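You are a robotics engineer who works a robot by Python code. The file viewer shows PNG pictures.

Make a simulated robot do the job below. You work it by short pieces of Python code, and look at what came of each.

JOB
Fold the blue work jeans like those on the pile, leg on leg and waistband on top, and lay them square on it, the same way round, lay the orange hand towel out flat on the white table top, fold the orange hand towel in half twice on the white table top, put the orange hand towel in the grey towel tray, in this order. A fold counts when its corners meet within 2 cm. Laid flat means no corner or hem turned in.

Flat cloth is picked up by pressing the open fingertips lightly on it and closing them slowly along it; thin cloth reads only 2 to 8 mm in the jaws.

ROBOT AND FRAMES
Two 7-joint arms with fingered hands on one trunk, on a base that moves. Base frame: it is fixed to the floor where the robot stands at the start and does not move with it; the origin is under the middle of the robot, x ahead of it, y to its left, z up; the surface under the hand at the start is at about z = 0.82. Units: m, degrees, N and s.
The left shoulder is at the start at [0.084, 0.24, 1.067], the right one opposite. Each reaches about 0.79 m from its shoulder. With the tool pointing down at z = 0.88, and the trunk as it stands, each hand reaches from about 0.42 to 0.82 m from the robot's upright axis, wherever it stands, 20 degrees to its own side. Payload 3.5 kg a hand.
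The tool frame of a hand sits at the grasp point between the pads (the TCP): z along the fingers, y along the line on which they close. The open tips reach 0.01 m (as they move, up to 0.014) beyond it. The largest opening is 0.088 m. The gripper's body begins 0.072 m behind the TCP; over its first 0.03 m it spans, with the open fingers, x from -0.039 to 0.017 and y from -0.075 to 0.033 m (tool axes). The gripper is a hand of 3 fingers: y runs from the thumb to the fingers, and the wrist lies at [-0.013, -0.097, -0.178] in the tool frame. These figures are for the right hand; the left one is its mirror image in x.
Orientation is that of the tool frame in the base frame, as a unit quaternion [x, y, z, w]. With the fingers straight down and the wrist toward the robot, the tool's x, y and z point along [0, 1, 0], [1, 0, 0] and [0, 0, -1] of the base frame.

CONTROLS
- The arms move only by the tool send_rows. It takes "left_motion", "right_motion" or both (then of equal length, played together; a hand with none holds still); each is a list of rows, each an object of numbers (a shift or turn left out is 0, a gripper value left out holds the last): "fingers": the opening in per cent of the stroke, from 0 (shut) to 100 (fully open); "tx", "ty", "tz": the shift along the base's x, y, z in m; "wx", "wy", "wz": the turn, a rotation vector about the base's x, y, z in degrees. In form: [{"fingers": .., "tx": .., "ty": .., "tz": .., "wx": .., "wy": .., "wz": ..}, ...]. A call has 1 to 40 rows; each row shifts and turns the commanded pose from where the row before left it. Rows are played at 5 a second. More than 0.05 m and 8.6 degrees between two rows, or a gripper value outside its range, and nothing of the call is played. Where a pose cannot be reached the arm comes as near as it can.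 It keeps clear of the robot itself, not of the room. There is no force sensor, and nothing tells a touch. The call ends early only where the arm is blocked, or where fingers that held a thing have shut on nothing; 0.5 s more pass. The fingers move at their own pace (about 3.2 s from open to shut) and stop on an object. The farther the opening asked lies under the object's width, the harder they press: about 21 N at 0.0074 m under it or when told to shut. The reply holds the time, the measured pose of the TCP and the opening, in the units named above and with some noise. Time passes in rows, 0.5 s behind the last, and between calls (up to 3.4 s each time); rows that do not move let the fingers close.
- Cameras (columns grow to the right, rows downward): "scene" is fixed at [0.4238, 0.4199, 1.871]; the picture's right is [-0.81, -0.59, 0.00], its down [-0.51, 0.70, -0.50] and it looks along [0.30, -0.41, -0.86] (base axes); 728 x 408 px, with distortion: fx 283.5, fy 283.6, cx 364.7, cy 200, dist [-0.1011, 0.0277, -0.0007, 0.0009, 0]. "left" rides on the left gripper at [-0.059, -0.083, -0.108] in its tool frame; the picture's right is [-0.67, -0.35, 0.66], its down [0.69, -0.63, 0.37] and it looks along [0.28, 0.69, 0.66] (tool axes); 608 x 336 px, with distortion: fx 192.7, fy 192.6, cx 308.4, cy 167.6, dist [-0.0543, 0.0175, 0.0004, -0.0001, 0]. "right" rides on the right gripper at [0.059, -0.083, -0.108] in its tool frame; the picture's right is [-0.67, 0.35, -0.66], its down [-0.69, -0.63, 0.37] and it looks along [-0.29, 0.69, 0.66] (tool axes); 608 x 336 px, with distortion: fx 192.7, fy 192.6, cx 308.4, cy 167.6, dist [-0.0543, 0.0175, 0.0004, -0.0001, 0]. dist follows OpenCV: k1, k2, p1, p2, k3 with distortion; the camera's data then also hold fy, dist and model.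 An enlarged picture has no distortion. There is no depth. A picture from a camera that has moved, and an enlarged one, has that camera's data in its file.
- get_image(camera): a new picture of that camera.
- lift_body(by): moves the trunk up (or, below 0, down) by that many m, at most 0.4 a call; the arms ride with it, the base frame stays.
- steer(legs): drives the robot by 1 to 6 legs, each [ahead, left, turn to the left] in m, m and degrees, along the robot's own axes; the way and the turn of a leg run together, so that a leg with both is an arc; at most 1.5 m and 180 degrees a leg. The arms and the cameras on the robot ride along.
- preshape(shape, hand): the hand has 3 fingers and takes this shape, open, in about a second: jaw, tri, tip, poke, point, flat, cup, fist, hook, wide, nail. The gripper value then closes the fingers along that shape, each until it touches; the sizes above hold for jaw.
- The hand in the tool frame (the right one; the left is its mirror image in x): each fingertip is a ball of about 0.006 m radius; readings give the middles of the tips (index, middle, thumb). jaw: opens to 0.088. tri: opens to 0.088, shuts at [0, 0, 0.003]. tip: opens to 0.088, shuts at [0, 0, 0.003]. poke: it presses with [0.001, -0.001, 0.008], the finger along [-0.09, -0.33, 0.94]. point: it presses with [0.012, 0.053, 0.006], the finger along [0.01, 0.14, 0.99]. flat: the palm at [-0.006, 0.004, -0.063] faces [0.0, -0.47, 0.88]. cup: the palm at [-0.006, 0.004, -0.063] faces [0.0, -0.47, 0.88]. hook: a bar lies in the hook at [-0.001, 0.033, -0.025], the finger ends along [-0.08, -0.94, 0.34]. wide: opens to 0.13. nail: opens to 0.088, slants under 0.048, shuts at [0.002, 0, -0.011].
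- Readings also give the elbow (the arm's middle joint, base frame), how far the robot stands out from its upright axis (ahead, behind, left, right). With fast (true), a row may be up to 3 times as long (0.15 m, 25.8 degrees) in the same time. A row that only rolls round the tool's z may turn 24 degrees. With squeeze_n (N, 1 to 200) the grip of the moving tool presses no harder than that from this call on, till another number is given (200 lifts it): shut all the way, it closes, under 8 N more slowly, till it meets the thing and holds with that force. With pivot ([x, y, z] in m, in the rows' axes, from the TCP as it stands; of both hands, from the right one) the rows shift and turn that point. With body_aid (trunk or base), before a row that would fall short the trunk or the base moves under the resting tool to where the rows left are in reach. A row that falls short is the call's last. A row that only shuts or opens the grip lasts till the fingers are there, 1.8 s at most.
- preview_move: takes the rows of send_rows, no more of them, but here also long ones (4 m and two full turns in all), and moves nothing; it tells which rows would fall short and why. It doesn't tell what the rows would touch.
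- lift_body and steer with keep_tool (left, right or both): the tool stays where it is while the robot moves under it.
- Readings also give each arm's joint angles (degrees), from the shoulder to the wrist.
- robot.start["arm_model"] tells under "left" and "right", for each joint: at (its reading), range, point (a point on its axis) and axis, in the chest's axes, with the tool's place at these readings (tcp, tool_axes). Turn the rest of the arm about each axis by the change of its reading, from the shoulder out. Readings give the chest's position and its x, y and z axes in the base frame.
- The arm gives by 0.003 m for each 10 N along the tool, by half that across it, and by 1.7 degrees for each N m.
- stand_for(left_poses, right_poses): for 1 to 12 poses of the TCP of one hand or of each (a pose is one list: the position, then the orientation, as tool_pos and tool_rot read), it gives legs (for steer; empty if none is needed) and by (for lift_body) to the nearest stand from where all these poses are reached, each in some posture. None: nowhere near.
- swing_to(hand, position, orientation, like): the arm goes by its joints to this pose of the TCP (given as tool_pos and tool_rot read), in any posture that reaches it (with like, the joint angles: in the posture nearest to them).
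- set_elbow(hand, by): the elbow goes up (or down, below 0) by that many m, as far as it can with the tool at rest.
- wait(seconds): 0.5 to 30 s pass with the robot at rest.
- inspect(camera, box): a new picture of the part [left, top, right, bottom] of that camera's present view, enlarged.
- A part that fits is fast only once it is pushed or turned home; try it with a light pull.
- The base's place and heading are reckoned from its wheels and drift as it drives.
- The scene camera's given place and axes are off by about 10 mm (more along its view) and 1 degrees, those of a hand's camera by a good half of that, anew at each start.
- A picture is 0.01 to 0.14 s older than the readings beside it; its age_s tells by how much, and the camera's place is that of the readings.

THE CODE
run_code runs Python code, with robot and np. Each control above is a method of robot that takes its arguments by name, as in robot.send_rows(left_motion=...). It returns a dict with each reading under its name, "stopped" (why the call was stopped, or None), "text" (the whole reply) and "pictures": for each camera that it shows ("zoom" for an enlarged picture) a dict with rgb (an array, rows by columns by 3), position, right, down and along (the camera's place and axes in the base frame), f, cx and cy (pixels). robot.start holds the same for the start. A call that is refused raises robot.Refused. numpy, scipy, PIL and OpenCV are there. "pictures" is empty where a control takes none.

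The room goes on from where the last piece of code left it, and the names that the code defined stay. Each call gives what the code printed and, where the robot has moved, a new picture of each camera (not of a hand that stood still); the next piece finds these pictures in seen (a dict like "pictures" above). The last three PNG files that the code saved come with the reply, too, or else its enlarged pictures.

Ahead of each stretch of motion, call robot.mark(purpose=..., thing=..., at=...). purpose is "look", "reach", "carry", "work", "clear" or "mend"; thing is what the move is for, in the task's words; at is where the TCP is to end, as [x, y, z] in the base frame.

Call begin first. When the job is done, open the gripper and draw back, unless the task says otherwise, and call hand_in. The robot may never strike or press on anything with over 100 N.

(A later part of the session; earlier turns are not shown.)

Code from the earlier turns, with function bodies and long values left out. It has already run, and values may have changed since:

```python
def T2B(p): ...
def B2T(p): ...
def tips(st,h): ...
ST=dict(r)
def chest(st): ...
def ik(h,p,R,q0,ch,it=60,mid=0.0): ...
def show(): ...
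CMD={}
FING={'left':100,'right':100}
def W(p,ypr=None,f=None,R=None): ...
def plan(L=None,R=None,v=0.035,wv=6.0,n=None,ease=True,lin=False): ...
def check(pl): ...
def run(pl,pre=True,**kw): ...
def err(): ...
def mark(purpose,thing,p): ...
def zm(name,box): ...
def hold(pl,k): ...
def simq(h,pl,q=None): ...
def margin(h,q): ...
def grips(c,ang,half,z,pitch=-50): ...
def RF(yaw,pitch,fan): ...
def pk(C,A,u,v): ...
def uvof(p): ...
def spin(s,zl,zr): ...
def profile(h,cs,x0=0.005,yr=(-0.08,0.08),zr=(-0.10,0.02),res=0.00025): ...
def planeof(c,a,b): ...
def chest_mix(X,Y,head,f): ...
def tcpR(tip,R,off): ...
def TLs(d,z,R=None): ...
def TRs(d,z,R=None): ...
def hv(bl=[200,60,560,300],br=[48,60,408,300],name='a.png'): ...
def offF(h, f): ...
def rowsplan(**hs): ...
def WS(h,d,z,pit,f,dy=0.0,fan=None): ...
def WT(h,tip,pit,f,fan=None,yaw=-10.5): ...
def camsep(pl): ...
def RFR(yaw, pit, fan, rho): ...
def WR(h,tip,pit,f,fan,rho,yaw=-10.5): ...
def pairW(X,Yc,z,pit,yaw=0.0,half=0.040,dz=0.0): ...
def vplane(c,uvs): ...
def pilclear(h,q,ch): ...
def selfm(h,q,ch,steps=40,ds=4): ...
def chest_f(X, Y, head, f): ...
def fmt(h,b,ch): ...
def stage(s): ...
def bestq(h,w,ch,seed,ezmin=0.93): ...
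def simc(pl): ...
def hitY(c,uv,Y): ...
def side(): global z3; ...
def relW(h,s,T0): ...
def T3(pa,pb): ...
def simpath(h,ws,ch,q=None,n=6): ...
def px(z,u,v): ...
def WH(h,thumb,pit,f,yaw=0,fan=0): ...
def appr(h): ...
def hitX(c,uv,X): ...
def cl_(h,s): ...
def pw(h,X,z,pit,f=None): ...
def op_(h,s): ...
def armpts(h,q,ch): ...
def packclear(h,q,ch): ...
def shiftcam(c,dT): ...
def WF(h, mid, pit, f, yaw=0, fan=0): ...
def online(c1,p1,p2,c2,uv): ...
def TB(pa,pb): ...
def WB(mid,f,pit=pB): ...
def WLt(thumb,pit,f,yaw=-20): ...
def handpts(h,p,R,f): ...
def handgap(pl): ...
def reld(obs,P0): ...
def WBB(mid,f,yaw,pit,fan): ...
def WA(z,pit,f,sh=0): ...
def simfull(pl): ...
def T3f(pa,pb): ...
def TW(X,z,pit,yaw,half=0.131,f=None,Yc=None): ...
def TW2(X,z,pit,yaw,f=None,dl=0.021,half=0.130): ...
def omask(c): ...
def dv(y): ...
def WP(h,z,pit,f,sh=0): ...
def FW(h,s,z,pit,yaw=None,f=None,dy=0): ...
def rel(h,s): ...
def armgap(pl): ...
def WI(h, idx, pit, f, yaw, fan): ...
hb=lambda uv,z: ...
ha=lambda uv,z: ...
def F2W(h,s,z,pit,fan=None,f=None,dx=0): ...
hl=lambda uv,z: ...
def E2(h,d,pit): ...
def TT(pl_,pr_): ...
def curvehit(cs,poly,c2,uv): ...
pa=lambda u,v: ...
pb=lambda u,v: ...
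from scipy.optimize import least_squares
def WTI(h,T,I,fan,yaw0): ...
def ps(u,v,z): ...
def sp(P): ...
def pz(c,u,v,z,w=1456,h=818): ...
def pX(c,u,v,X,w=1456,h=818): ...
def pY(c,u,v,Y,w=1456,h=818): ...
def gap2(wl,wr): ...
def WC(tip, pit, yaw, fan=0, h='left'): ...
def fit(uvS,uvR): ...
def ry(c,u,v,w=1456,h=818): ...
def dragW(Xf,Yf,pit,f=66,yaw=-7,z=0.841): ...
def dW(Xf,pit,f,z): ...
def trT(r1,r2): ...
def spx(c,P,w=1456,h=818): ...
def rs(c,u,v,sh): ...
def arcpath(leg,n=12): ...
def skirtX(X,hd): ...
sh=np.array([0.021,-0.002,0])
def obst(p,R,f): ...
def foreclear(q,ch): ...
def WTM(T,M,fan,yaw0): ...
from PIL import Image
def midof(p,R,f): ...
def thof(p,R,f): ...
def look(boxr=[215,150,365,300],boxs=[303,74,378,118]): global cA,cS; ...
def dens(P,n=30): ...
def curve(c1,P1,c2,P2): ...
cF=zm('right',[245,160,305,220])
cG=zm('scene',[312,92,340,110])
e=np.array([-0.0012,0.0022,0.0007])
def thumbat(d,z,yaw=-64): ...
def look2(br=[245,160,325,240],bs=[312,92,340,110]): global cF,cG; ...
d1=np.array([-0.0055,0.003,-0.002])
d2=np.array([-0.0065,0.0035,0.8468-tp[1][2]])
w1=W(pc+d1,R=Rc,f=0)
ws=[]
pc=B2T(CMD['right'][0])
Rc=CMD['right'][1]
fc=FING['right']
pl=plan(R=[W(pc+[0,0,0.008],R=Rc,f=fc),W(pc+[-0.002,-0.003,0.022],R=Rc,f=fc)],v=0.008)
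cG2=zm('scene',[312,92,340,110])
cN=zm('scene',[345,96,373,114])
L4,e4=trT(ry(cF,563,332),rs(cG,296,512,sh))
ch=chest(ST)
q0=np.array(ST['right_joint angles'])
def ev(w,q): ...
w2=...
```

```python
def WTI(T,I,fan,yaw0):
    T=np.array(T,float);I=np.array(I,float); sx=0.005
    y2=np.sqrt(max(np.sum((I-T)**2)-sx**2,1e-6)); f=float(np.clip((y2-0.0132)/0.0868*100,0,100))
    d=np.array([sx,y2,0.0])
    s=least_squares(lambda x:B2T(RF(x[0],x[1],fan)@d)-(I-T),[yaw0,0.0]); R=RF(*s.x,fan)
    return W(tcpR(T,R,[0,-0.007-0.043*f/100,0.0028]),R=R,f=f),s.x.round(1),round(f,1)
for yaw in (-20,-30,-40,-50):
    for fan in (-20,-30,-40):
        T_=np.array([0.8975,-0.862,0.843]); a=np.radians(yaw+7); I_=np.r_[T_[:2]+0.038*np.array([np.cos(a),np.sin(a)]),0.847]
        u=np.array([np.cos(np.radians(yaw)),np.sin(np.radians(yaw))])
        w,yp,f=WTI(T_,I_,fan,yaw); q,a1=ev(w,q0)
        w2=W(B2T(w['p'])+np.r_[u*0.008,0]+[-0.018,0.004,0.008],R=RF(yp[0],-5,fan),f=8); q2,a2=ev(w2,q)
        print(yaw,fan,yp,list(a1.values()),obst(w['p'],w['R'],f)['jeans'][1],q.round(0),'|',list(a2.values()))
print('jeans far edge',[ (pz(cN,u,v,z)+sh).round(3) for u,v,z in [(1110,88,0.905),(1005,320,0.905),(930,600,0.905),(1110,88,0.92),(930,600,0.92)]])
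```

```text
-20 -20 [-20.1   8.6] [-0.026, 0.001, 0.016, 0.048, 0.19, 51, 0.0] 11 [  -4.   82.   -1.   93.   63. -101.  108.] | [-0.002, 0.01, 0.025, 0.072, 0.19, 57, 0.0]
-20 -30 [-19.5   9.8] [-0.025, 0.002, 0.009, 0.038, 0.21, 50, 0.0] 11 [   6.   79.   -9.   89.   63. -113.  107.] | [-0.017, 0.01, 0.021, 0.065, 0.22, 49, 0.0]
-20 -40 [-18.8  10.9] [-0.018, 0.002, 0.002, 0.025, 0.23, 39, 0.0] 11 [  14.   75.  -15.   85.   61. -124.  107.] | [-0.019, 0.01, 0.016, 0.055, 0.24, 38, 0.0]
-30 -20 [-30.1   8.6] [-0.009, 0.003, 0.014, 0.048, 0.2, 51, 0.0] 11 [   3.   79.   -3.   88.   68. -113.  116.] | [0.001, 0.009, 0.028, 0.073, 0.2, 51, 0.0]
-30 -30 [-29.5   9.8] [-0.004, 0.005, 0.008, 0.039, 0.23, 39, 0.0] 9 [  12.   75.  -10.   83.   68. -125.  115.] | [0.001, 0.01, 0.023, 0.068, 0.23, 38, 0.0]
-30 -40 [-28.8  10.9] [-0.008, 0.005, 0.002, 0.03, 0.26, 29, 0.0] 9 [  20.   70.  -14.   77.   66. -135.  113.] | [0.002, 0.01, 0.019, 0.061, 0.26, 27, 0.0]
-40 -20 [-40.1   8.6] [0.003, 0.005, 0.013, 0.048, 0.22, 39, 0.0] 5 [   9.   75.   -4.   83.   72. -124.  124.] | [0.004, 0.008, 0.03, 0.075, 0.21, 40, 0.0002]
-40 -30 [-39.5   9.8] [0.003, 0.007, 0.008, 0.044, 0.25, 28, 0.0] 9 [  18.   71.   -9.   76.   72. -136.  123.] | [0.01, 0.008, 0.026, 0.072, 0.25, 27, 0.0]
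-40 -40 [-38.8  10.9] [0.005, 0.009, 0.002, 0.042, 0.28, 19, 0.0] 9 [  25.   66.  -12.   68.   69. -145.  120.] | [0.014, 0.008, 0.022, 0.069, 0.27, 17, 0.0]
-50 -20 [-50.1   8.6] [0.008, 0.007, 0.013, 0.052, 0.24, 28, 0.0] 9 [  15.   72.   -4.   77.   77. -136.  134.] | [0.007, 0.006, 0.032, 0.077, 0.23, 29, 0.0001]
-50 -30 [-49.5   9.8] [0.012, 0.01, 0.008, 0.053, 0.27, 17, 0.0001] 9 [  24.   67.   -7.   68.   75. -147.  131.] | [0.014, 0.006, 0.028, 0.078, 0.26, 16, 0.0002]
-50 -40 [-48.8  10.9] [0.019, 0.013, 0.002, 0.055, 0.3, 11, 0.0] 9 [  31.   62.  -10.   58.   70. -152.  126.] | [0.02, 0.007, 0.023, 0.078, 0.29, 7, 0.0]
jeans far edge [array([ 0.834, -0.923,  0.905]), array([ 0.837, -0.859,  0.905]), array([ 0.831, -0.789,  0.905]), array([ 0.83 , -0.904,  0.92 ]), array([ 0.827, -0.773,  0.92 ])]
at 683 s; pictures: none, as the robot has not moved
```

```python
T_=np.array([0.899,-0.866,0.846]); a=np.radians(-38+7); I_=np.r_[T_[:2]+0.040*np.array([np.cos(a),np.sin(a)]),0.848]
w,yp,f=WTI(T_-e,I_-e,-10,-38); print(yp,f,ev(w,q0))
wh=W(B2T(w['p'])+[0.006,-0.002,0.030],R=w['R'],f=f)
wm=W([0.99,-0.868,0.892],R=RF(-50,-4,8),f=f)
pl=plan(R=[wm,wh],v=0.025,wv=5); print(len(pl['right']['rows']))
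for p,R,ff,o,c in zip(pl['right']['p'],pl['right']['R'],pl['right']['f'],simq('right',pl),simc(pl)):
    ob=obst(p,R,ff); print(B2T(p).round(3),[v[0] for v in ob.values()],foreclear(o[0],ch),c,o[0])
print(check(pl))
```

```text
[-38.1   4.1] 30.6 (array([  -3.30294891,   79.59518971,    4.65320958,   87.01628437,
         71.92543546, -106.15818979,  118.62461584]), {'je': 0.004, 'ne': 0.006, 'le': 0.027, 'fore': 0.059, 'pil': 0.19, 'mg': 53, 'er': 0.0002})
13
[ 1.079 -0.863  0.88 ] [0.102, 0.127, 0.077, 0.021, 0.104] 0.115 (np.float64(0.285), 39, np.float64(0.0)) [ 31.  71.   2.  41.  55. -71. 116.]
[ 1.068 -0.864  0.883] [0.103, 0.126, 0.088, 0.023, 0.106] 0.116 (np.float64(0.274), 44, np.float64(0.0)) [ 27.  72.   3.  46.  58. -76. 116.]
[ 1.052 -0.864  0.886] [0.1, 0.125, 0.103, 0.025, 0.11] 0.118 (np.float64(0.262), 49, np.float64(0.0)) [ 23.  73.   4.  51.  61. -81. 116.]
[ 1.037 -0.865  0.889] [0.096, 0.124, 0.118, 0.027, 0.113] 0.13 (np.float64(0.251), 54, np.float64(0.0)) [ 20.  75.   6.  56.  64. -86. 116.]
[ 1.022 -0.866  0.891] [0.092, 0.116, 0.132, 0.029, 0.116] 0.133 (np.float64(0.242), 56, np.float64(0.0)) [ 17.  76.   6.  60.  67. -90. 116.]
[ 1.008 -0.867  0.892] [0.088, 0.107, 0.145, 0.031, 0.118] 0.131 (np.float64(0.233), 57, np.float64(0.0)) [ 14.  77.   7.  64.  70. -94. 115.]
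[ 0.993 -0.868  0.892] [0.084, 0.096, 0.157, 0.032, 0.121] 0.133 (np.float64(0.228), 57, np.float64(0.0)) [ 12.  78.   8.  67.  73. -97. 115.]
[ 0.979 -0.869  0.892] [0.072, 0.083, 0.169, 0.033, 0.123] 0.121 (np.float64(0.216), 57, np.float64(0.0)) [   8.   79.    8.   71.   74. -100.  115.]
[ 0.964 -0.872  0.89 ] [0.058, 0.069, 0.18, 0.034, 0.124] 0.114 (np.float64(0.208), 56, np.float64(0.0)) [   5.   80.    8.   75.   75. -103.  116.]
[ 0.95  -0.875  0.888] [0.044, 0.054, 0.191, 0.035, 0.123] 0.108 (np.float64(0.201), 55, np.float64(0.0)) [   2.   81.    8.   79.   75. -105.  117.]
[ 0.937 -0.878  0.884] [0.03, 0.039, 0.201, 0.038, 0.122] 0.093 (np.float64(0.193), 55, np.float64(0.0)) [  -1.   81.    8.   83.   76. -107.  117.]
[ 0.927 -0.881  0.881] [0.019, 0.028, 0.208, 0.04, 0.12] 0.092 (np.float64(0.188), 55, np.float64(0.0002)) [  -3.   82.    8.   86.   76. -108.  117.]
[ 0.922 -0.882  0.88 ] [0.014, 0.023, 0.212, 0.041, 0.119] 0.088 (np.float64(0.186), 55, np.float64(0.0)) [  -4.   82.    8.   87.   76. -109.  117.]
['every row is in reach']
at 683 s; pictures: scene
```

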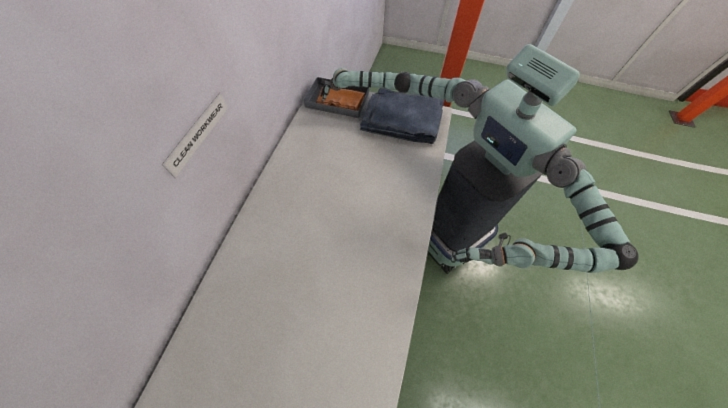

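```python
mark('mend','orange hand towel',B2T(w['p']))
r=run(pl); show(); err(); print(B2T(tips(ST,'right')).round(4), pilclear('right',np.array(ST['right_joint angles']),chest(ST)))
look2(br=[230,150,400,320],bs=[325,76,385,118])
```

```text
t 685.8 base (array([ 0.1636, -0.6916]), np.float64(50.3)) chest z 1.1286
left [ 0.3187 -0.1448  0.9507] ypr [14.1 30.2 -0.1] gap 0.0258 q [38, 84, -39, 121, 55, -20, 39] elb [-0.13 -0.23  1.1 ] 
    tips [[-0.005, 0.0196, 0.0039], [0.0092, 0.0186, 0.0023], [-0.0003, -0.0189, 0.0016]]
right [ 0.9206 -0.8796  0.8806] ypr [-38.9   4.1 -10.1] gap 0.027 q [-5, 82, 9, 87, 76, -109, 118] elb [ 0.62 -0.98  1.08] 
    tips [[0.0051, 0.0189, 0.0031], [-0.0104, 0.0187, 0.0032], [0.0006, -0.0202, 0.0021]]
left meas-cmd mm [-1.5  1.  -0.4]
right meas-cmd mm [-1.6  2.5  1.1]
[[ 0.9384 -0.8879  0.878 ]
 [ 0.9287 -0.8997  0.8806]
 [ 0.905  -0.8671  0.877 ]] 0.18371891854491354
at 686 s; pictures: scene, right, r2.png, s2.png
```

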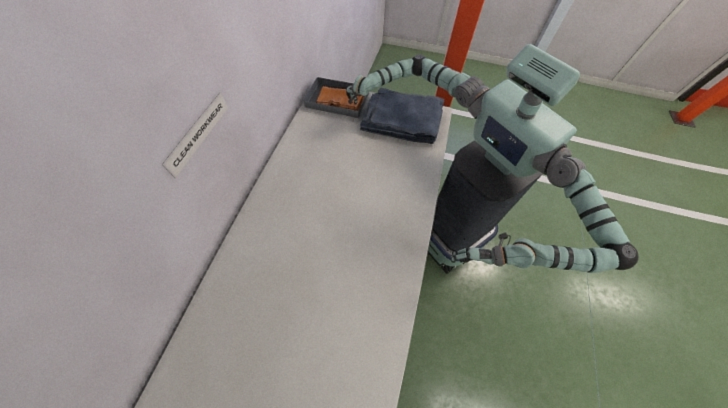

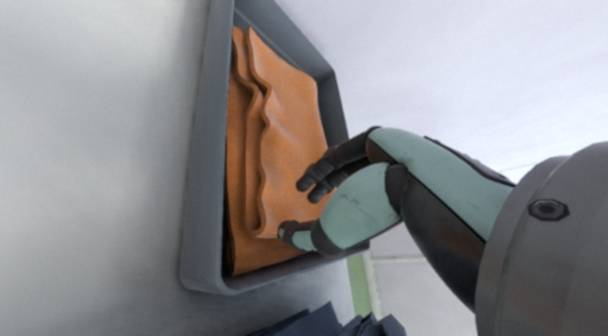

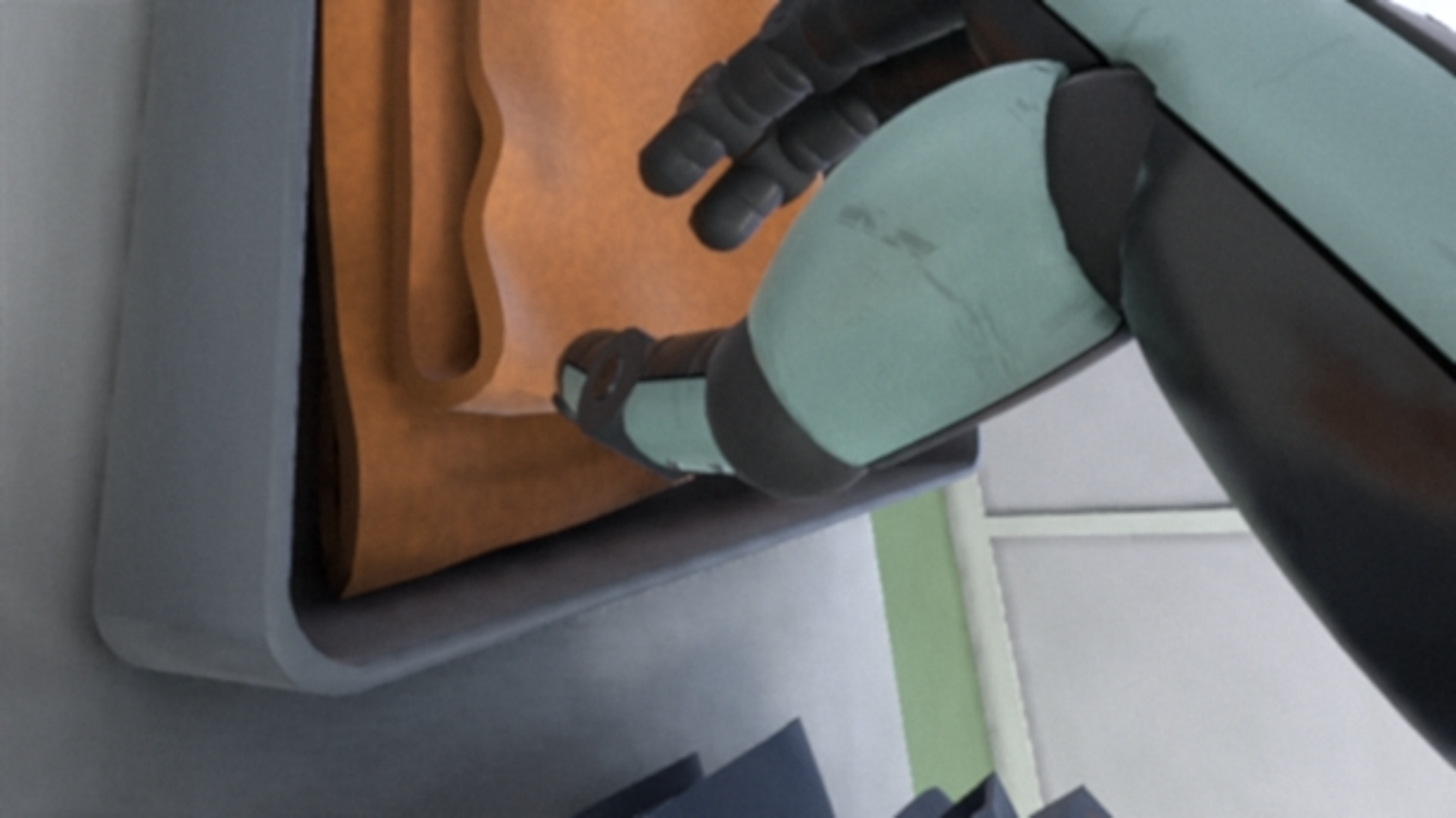

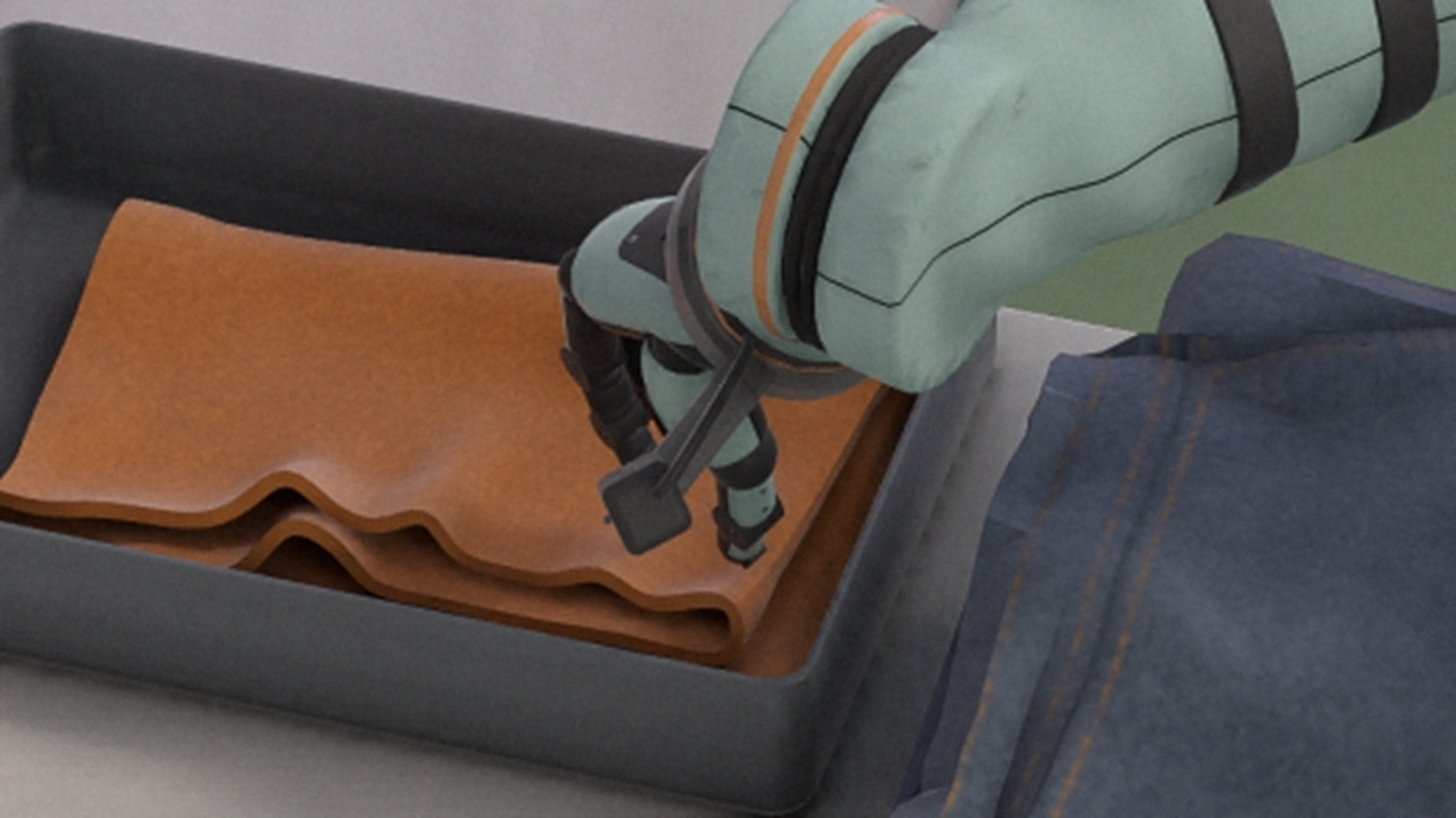

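```python
print(B2T(cF['position']))
print('loop apex',trT(ry(cF,445,392),rs(cG,738,630,sh)),'top',trT(ry(cF,490,340),rs(cG,718,601,sh)),'bottom',trT(ry(cF,402,330),rs(cG,700,657,sh)))
for z in (0.83,0.835,0.84): print(z,'lower corner',pz(cF,343,597,z),'lower edge',pz(cF,500,548,z),pz(cF,690,483,z),'L2 edge',pz(cF,350,440,z),pz(cF,330,250,z))
for z in (0.842,0.846,0.85): print(z,'outer',pz(cF,480,414,z),pz(cF,555,415,z))
print('rim inner',[pz(cF,u,v,0.868) for u,v in [(380,660),(600,590),(860,497),(290,590),(300,350)]])
print('rim outer',[pz(cF,u,v,0.868) for u,v in [(380,680),(600,603),(860,510)]])
print('jeans corner',trT(ry(cF,798,718),rs(cG,1055,357,sh)))
cA=zm('right',[215,10,295,110]); Image.fromarray(cA['rgb']).resize((1456,818)).save('/tmp/r1.png')
cB=zm('right',[215,215,295,295]); Image.fromarray((255*(cB['rgb']/255.)**0.6).astype(np.uint8)).resize((1456,818)).save('/tmp/r2.png')
```

```text
[ 0.89659473 -0.76637475  0.9713291 ]
loop apex (array([ 0.90506227, -0.85630027,  0.85102157]), np.float64(0.0026680999269642408)) top (array([ 0.91247739, -0.86279798,  0.85401083]), np.float64(0.0029871574664774095)) bottom (array([ 0.91680728, -0.85901689,  0.83592477]), np.float64(0.0031358035925680527))
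0.83 lower corner [ 0.8765 -0.854   0.83  ] lower edge [ 0.8782 -0.8856  0.83  ] [ 0.8824 -0.9434  0.83  ] L2 edge [ 0.8989 -0.8544  0.83  ] [ 0.9294 -0.8494  0.83  ]
0.835 lower corner [ 0.8772 -0.8509  0.835 ] lower edge [ 0.8788 -0.8814  0.835 ] [ 0.8829 -0.9371  0.835 ] L2 edge [ 0.8989 -0.8513  0.835 ] [ 0.9283 -0.8465  0.835 ]
0.84 lower corner [ 0.878  -0.8478  0.84  ] lower edge [ 0.8795 -0.8772  0.84  ] [ 0.8834 -0.9308  0.84  ] L2 edge [ 0.8988 -0.8482  0.84  ] [ 0.9271 -0.8435  0.84  ]
0.842 outer [ 0.9009 -0.8717  0.842 ] [ 0.8996 -0.8894  0.842 ]
0.846 outer [ 0.9007 -0.8684  0.846 ] [ 0.8995 -0.8856  0.846 ]
0.85 outer [ 0.9006 -0.8652  0.85  ] [ 0.8994 -0.8818  0.85  ]
rim inner [array([ 0.8747, -0.8354,  0.868 ]), array([ 0.8747, -0.8722,  0.868 ]), array([ 0.8767, -0.9553,  0.868 ]), array([ 0.8838, -0.824 ,  0.868 ]), array([ 0.9087, -0.8238,  0.868 ])]
rim outer [array([ 0.8727, -0.8355,  0.868 ]), array([ 0.873 , -0.8721,  0.868 ]), array([ 0.8742, -0.9545,  0.868 ])]
jeans corner (array([ 0.84036439, -0.9537833 ,  0.8614977 ]), np.float64(0.026938973848194124))
at 686 s; pictures: r1.png, r2.png
```

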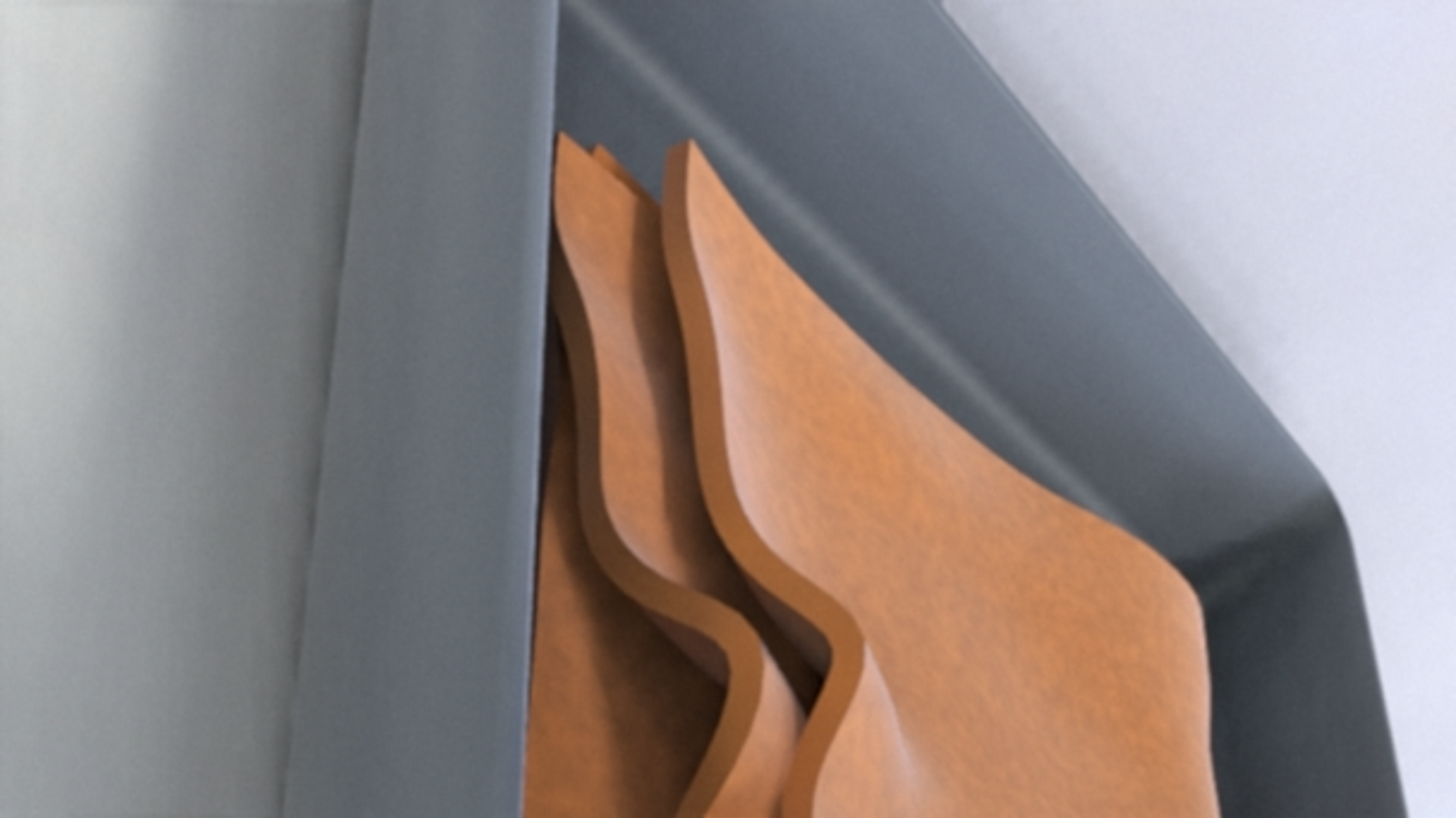

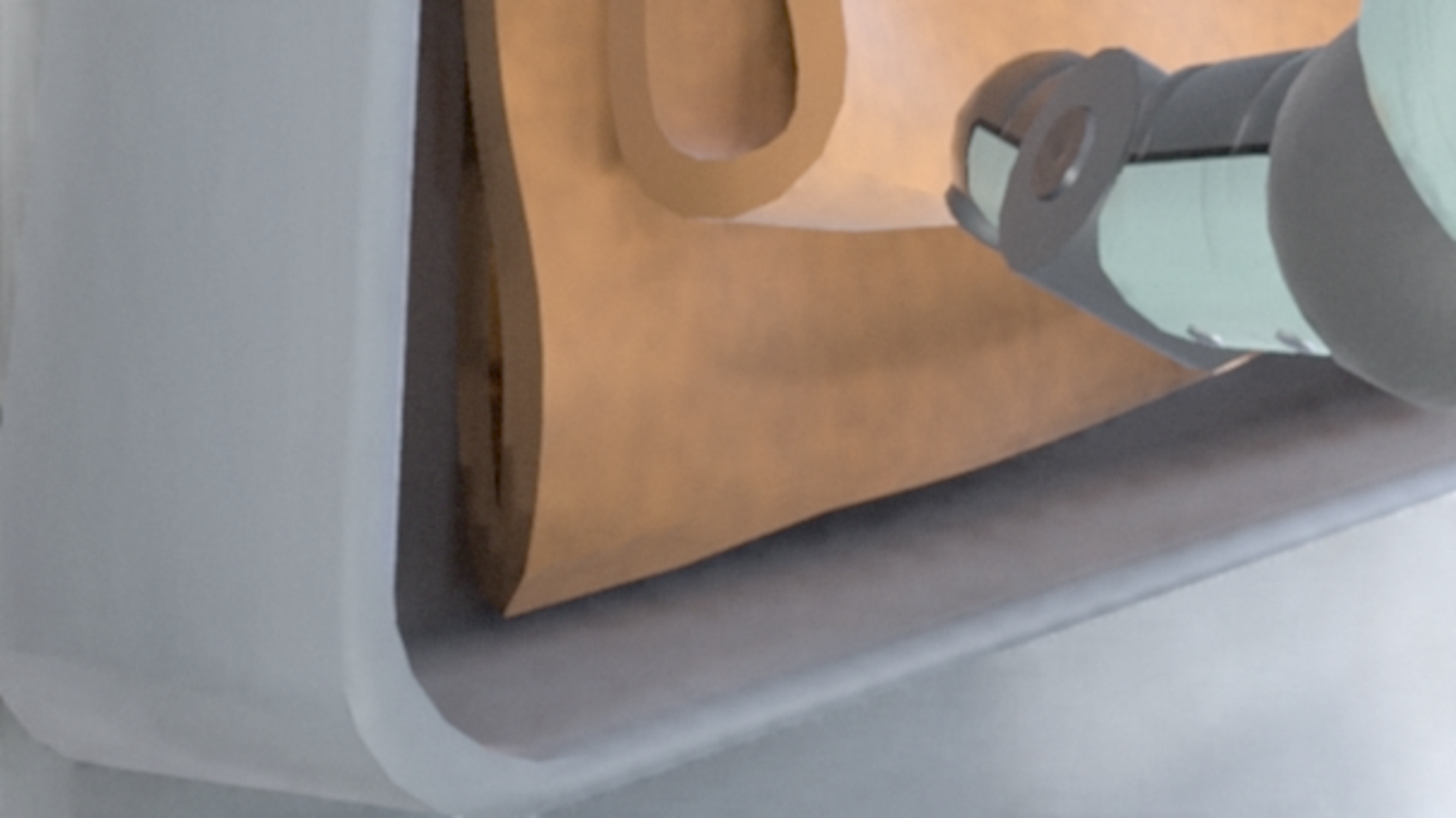

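```python
e=np.array([-0.0015,0.0024,0.0010])
yaw=-36; fan=-10
T_=np.array([0.8925,-0.867,0.8495]); a=np.radians(yaw+7); I_=np.r_[T_[:2]+0.0385*np.array([np.cos(a),np.sin(a)]),0.8480]
w,yp,f=WTI(T_-e,I_-e,fan,yaw); print(I_,yp,f,ev(w,np.array(ST['right_joint angles'])),obst(w['p']+T2B(e),w['R'],f))
wa=W(B2T(w['p'])+[0.001,0,0.016],R=w['R'],f=FING['right'])
w['f']=FING['right']; print(FING['right'])
pl=hold(plan(R=[wa,w],v=0.008,wv=3),1); print(len(pl['right']['rows']))
mark('mend','orange hand towel',B2T(w['p']))
r=run(pl); show(); err(); print(B2T(tips(ST,'right')).round(4))
look2(br=[230,150,400,320],bs=[325,76,385,118])
```

```text
[ 0.92617286 -0.88566517  0.848     ] [-36.3  -0.9] 28.8 (array([  -5.38217724,   79.20598312,    8.86304434,   86.34657515,
         76.08149096, -105.20824166,  113.03818276]), {'je': 0.003, 'ne': 0.004, 'le': 0.031, 'fore': 0.066, 'pil': 0.18, 'mg': 57, 'er': 0.0}) {'jeans': (0.001, 8), 'near': (0.004, 7), 'far': (0.216, 2), 'left': (0.029, 7), 'right': (0.117, 2)}
30.6
8
t 687.5 base (array([ 0.1636, -0.6916]), np.float64(50.3)) chest z 1.1286
left [ 0.3187 -0.1448  0.9507] ypr [14.1 30.2 -0.1] gap 0.0258 q [38, 84, -39, 121, 55, -20, 39] elb [-0.13 -0.23  1.1 ] 
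    tips [[-0.005, 0.0196, 0.0039], [0.0092, 0.0186, 0.0023], [-0.0003, -0.0189, 0.0016]]
right [ 0.9082 -0.8782  0.852 ] ypr [-36.2  -0.9 -10.2] gap 0.027 q [-6, 79, 9, 87, 77, -106, 114] elb [ 0.62 -0.99  1.07] 
    tips [[0.0051, 0.0189, 0.0031], [-0.0104, 0.0187, 0.0032], [0.0006, -0.0202, 0.0021]]
left meas-cmd mm [-1.5  1.  -0.4]
right meas-cmd mm [-1.7  2.3  1.1]
[[ 0.926  -0.8858  0.8477]
 [ 0.9168 -0.898   0.8504]
 [ 0.892  -0.8661  0.8502]]
at 688 s; pictures: scene, right, r2.png, s2.png
```

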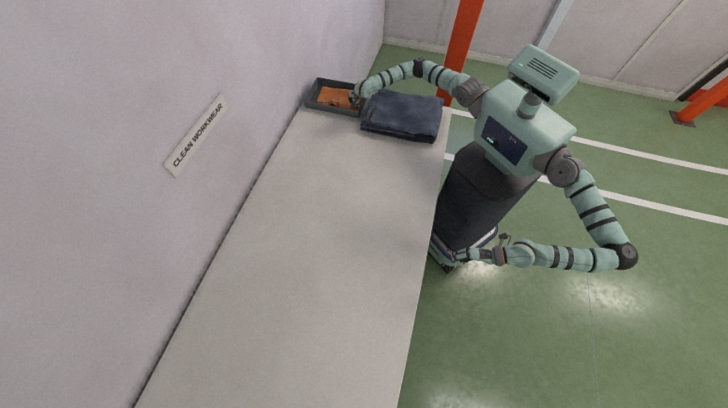

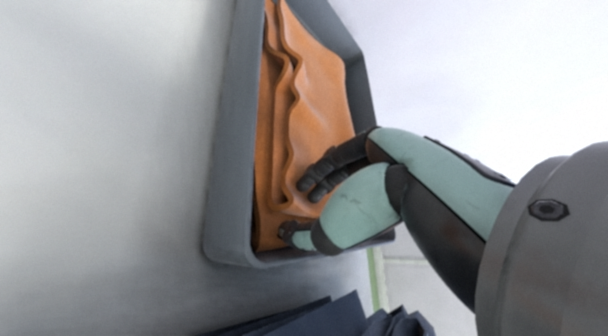

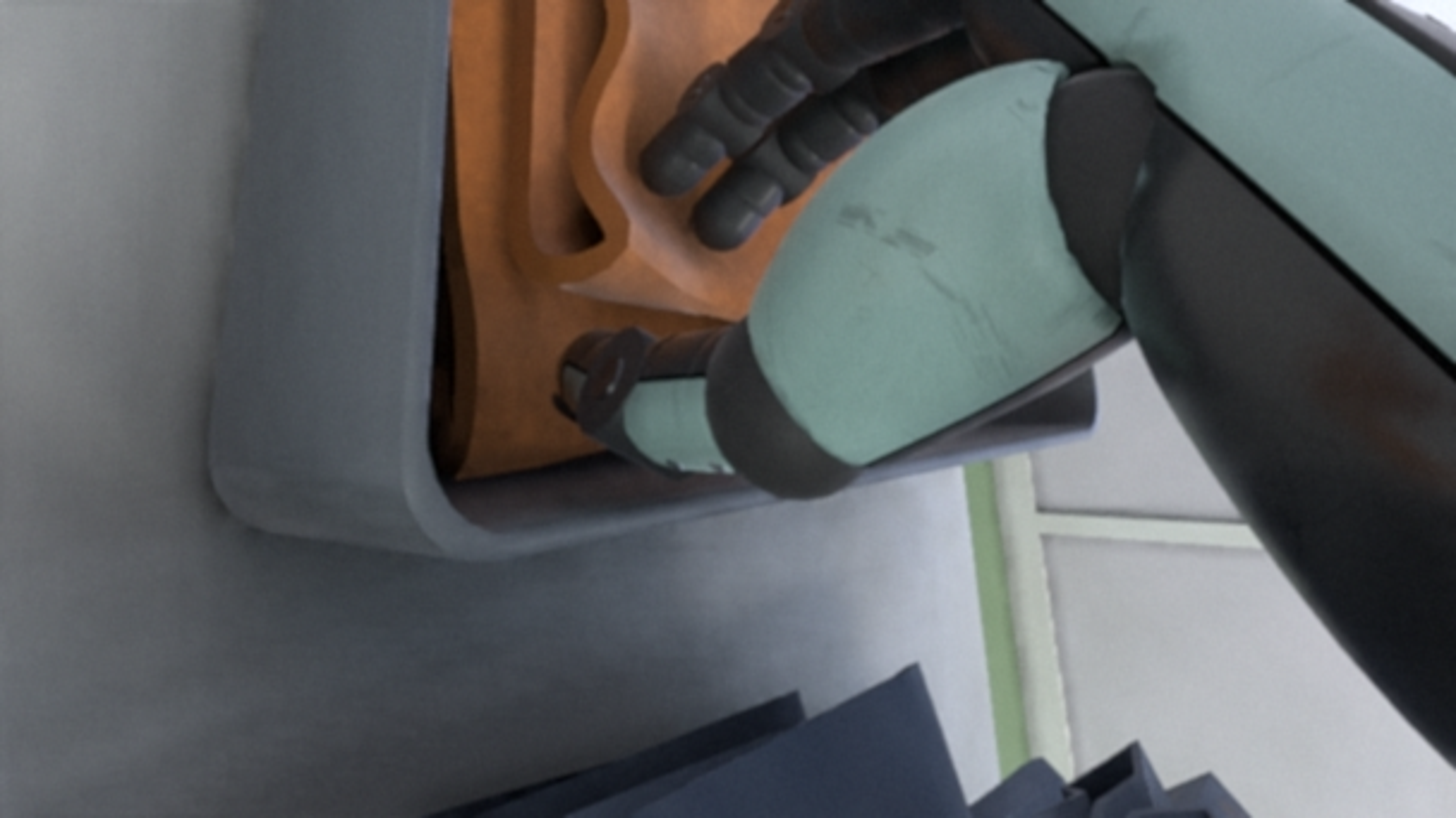

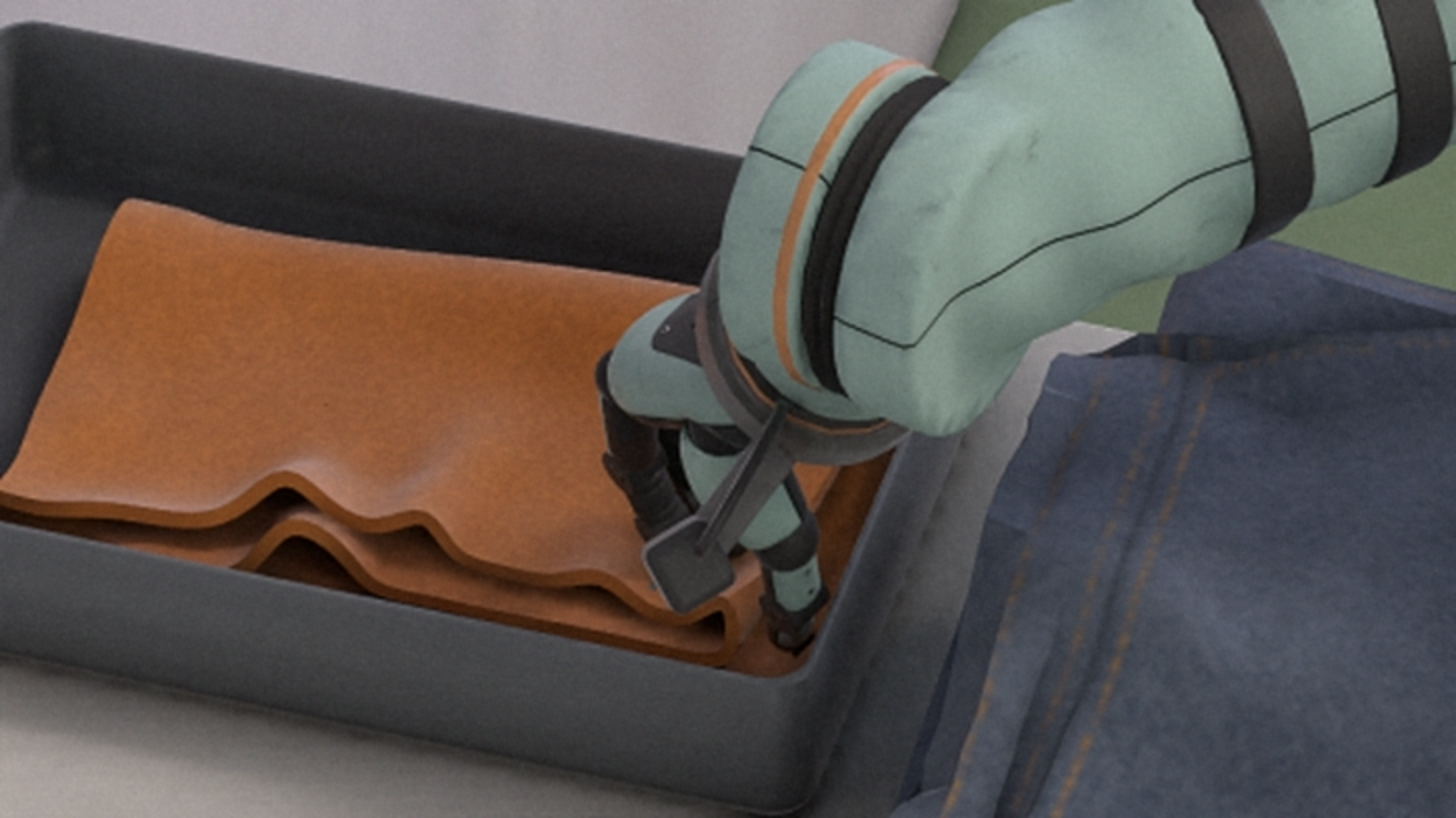

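```python
Ic=np.array([0.9262,-0.8857,0.8458])-e
ws=[]
a=np.radians(yaw+7)
for d,z in [(0.0385,0.8475),(0.034,0.8452),(0.0295,0.8445),(0.025,0.8445)]:
    a=np.radians(yaw+np.degrees(np.arcsin(0.005/d)))
    Tt=np.r_[Ic[:2]-d*np.array([np.cos(a),np.sin(a)]),z-e[2]]
    w,yp,f=WTI(Tt,Ic,fan,yaw); ws.append(w); o=obst(w['p']+T2B(e),w['R'],f); print(yp,f,o['jeans'],o['near'])
pc=B2T(w['p']); Rc=w['R']; u=B2T(Rc[:,1])
ws+=[W(pc+u*0.0015,R=Rc,f=8),W(pc+u*0.002,R=Rc,f=3),W(pc+u*0.002,R=Rc,f=0),W(pc+u*0.002,R=Rc,f=0),W(pc+u*0.002,R=Rc,f=0)]
for dz in (0.003,0.007,0.010): ws.append(W(pc+u*0.002+[0,0,dz],R=Rc,f=0))
r=run(rowsplan(right=ws),squeeze_n=14); show(); err(); print(B2T(tips(ST,'right')).round(4))
look2(br=[230,150,400,320],bs=[310,76,380,118])
```

```text
[-35.9  -1.2] 28.8 (0.001, 8) (0.002, 7)
[-35.9   2.5] 23.5 (-0.0, 5) (0.003, 7)
[-35.8   4.3] 18.3 (-0.001, 5) (0.005, 7)
[-35.8   5.1] 13.1 (-0.001, 5) (0.009, 7)
t 690.4 base (array([ 0.1636, -0.6916]), np.float64(50.3)) chest z 1.1286
left [ 0.3187 -0.1448  0.9507] ypr [14.1 30.2 -0.1] gap 0.0258 q [38, 84, -39, 121, 55, -20, 39] elb [-0.13 -0.23  1.1 ] 
    tips [[-0.005, 0.0196, 0.0039], [0.0092, 0.0186, 0.0023], [-0.0003, -0.0189, 0.0016]]
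right [ 0.9142 -0.8832  0.8581] ypr [-36.8   5.   -9.7] gap 0.0067 q [-8, 80, 9, 90, 71, -105, 117] elb [ 0.62 -0.99  1.07] 
    tips [[0.0052, 0.0093, 0.0026], [-0.0089, 0.0074, 0.0019], [0.0012, -0.0053, 0.0008]]
left meas-cmd mm [-1.5  1.  -0.4]
right meas-cmd mm [-2.7  2.5  0.6]
[[ 0.9247 -0.885   0.8555]
 [ 0.9148 -0.8949  0.8584]
 [ 0.9106 -0.8793  0.8567]]
at 690 s; pictures: scene, right, r2.png, s2.png
```

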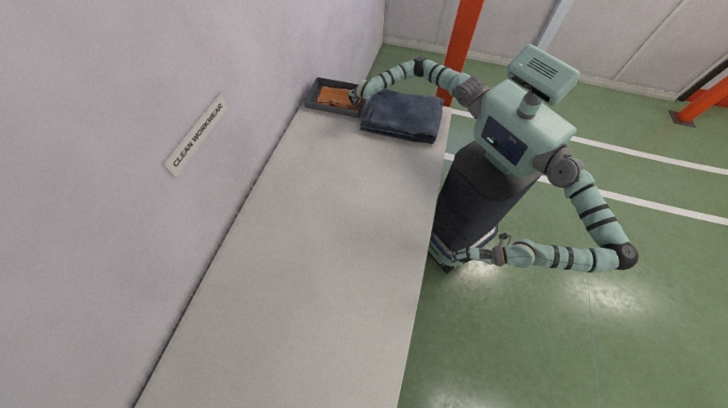

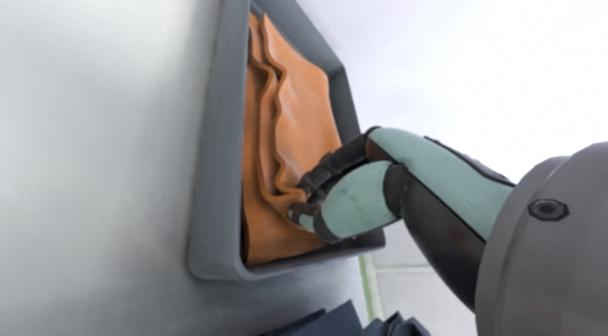

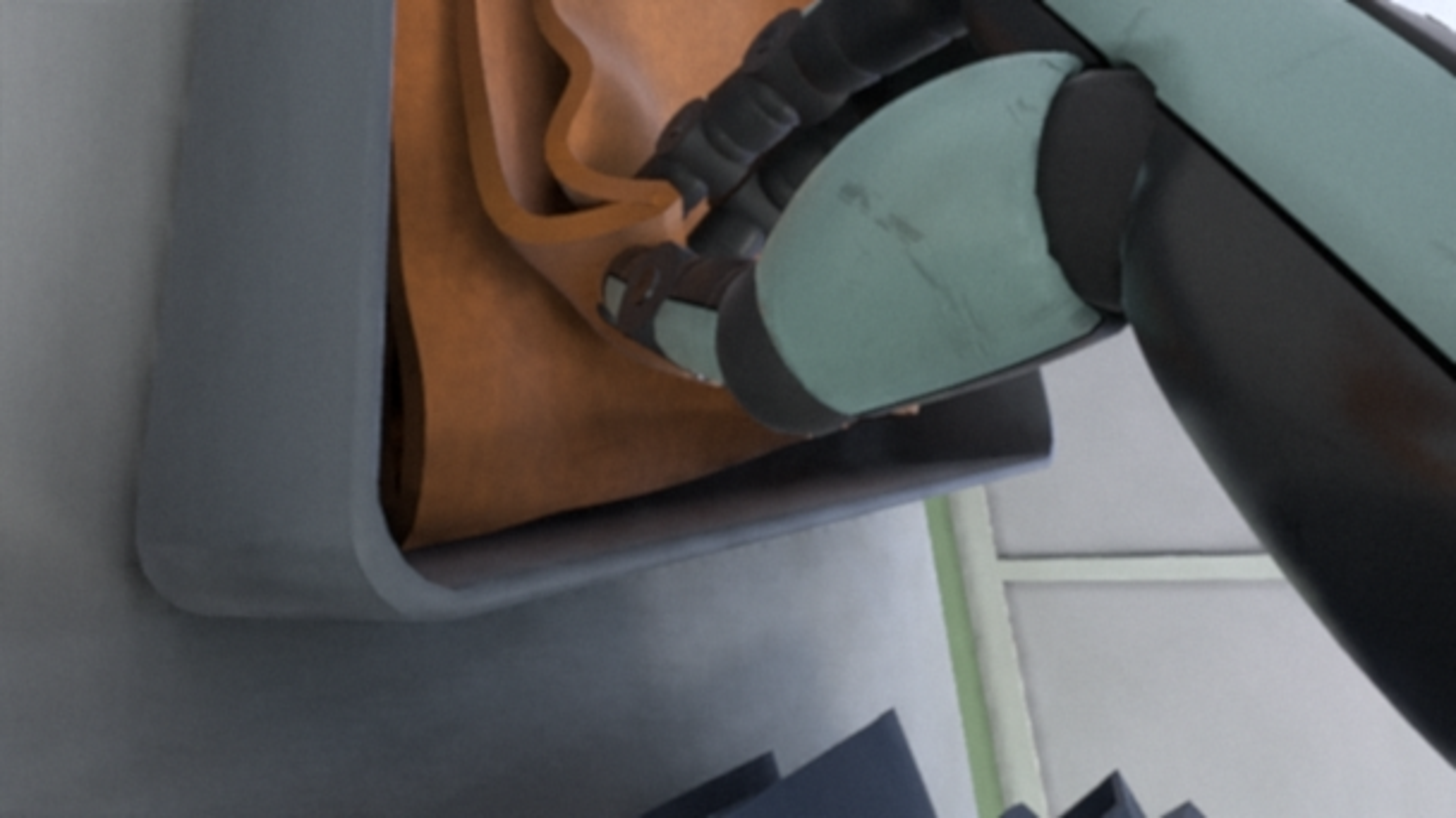

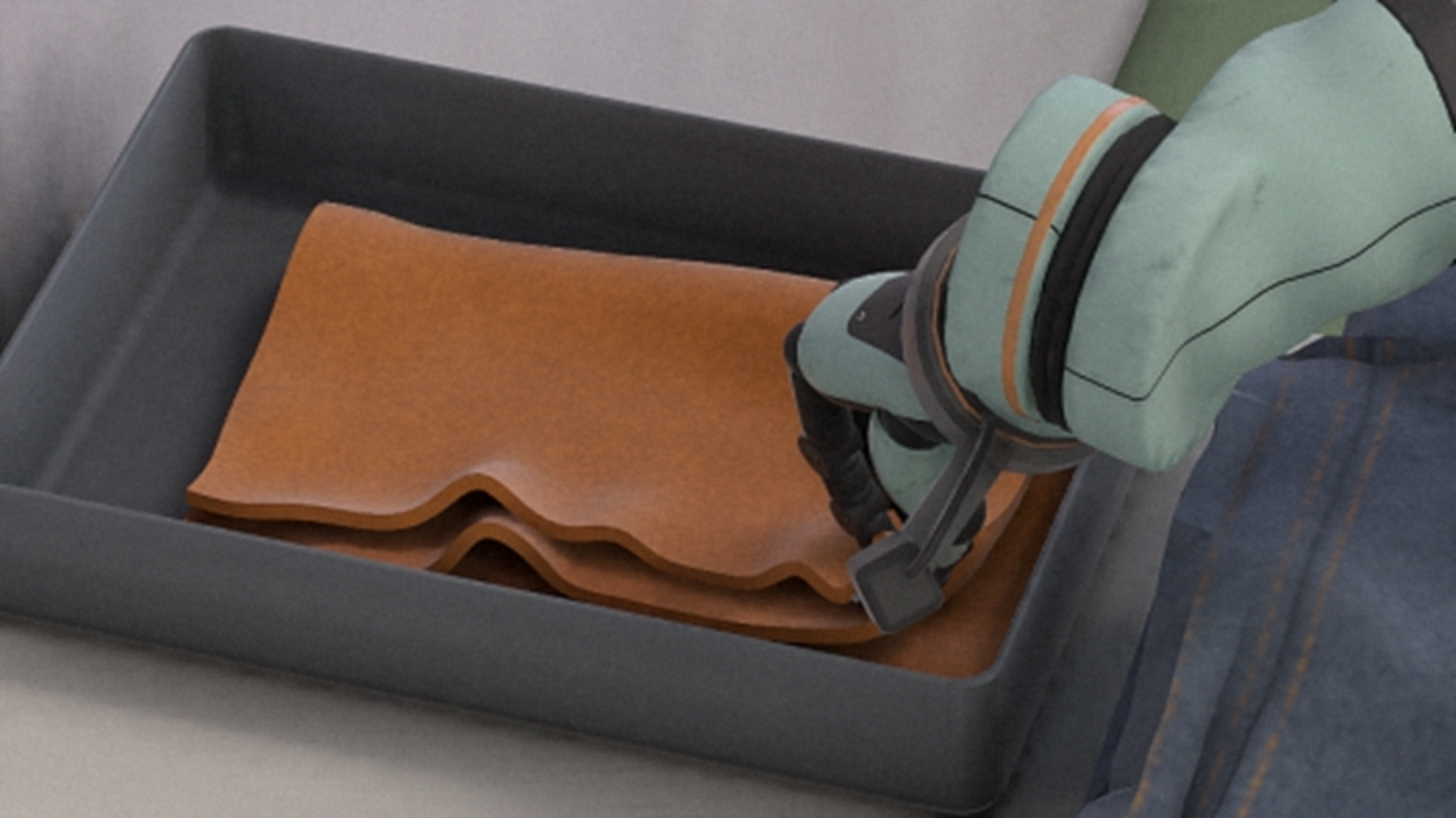

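```python
print(curve(cF,[(893,710),(820,760),(740,812)],cG,[(1400,260),(1350,315),(1340,338),(1300,358),(1240,378),(1178,500),(1095,800)]))
for z in (0.88,0.89,0.90,0.91,0.92): print(z,pz(cF,893,710,z),pz(cF,740,812,z),(pz(cG,1178,500,z)+sh).round(3),(pz(cG,1240,378,z)+sh).round(3))
def jclear(p,R,f,xe=0.848,zt=0.92):
    P,rr=handpts('right',p,R,f); P=B2T(P); lo=np.array([0.48,-1.03,0.8]); hi=np.array([xe,-0.735,zt])
    dj=np.linalg.norm(np.maximum(np.maximum(lo-P,P-hi),0),axis=1)-rr; return round(float(dj.min()),3),int(dj.argmin())
pc=B2T(CMD['right'][0])
for dx,pit in [(0,5),(-0.008,0),(-0.014,-4),(-0.02,-8)]:
    w=W(pc+[dx,0.004,0.001],R=RF(-36,pit,-10),f=8); print(dx,jclear(w['p']+T2B(e),w['R'],8),obst(w['p']+T2B(e),w['R'],8)['near'])
L4ref=pz(cG,190,495,0.85)+sh; print(L4ref)
```

```text
[[ 0.8464 -0.9164  0.8694  0.0003]
 [ 0.8464 -0.8914  0.8703  0.0012]
 [ 0.8454 -0.876   0.8686  0.0003]]
0.88 [ 0.8515 -0.8969  0.88  ] [ 0.8511 -0.8606  0.88  ] [ 0.844 -0.892  0.88 ] [ 0.84  -0.944  0.88 ]
0.89 [ 0.8564 -0.8783  0.89  ] [ 0.856  -0.8473  0.89  ] [ 0.842 -0.88   0.89 ] [ 0.837 -0.932  0.89 ]
0.9 [ 0.8613 -0.8597  0.9   ] [ 0.8609 -0.8341  0.9   ] [ 0.839 -0.869  0.9  ] [ 0.835 -0.92   0.9  ]
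0.91 [ 0.8661 -0.8411  0.91  ] [ 0.8658 -0.8208  0.91  ] [ 0.836 -0.857  0.91 ] [ 0.832 -0.909  0.91 ]
0.92 [ 0.871  -0.8225  0.92  ] [ 0.8708 -0.8076  0.92  ] [ 0.833 -0.846  0.92 ] [ 0.829 -0.897  0.92 ]
0 (0.017, 8) (0.016, 7)
-0.008 (0.013, 8) (0.013, 7)
-0.014 (0.01, 8) (0.008, 6)
-0.02 (0.008, 8) (0.002, 6)
[ 1.1225 -0.8531  0.85  ]
at 690 s; pictures: none, as the robot has not moved
```

```python
w=W(pc+[-0.014,0.004,0.001],R=RF(-35,-3,-10),f=0)
mark('mend','orange hand towel',B2T(w['p']))
r=run(plan(R=[w],v=0.004,wv=3)); err(); print(ST['right_finger_gap'],B2T(tips(ST,'right')).round(4))
look2(br=[230,150,400,320],bs=[310,76,380,118])
```

```text
left meas-cmd mm [-1.4  0.9 -0.5]
right meas-cmd mm [-1.7  2.2  0.6]
0.0053 [[ 0.911  -0.8805  0.8549]
 [ 0.8994 -0.8903  0.8578]
 [ 0.8961 -0.8751  0.8579]]
at 692 s; pictures: scene, right, r2.png, s2.png
```

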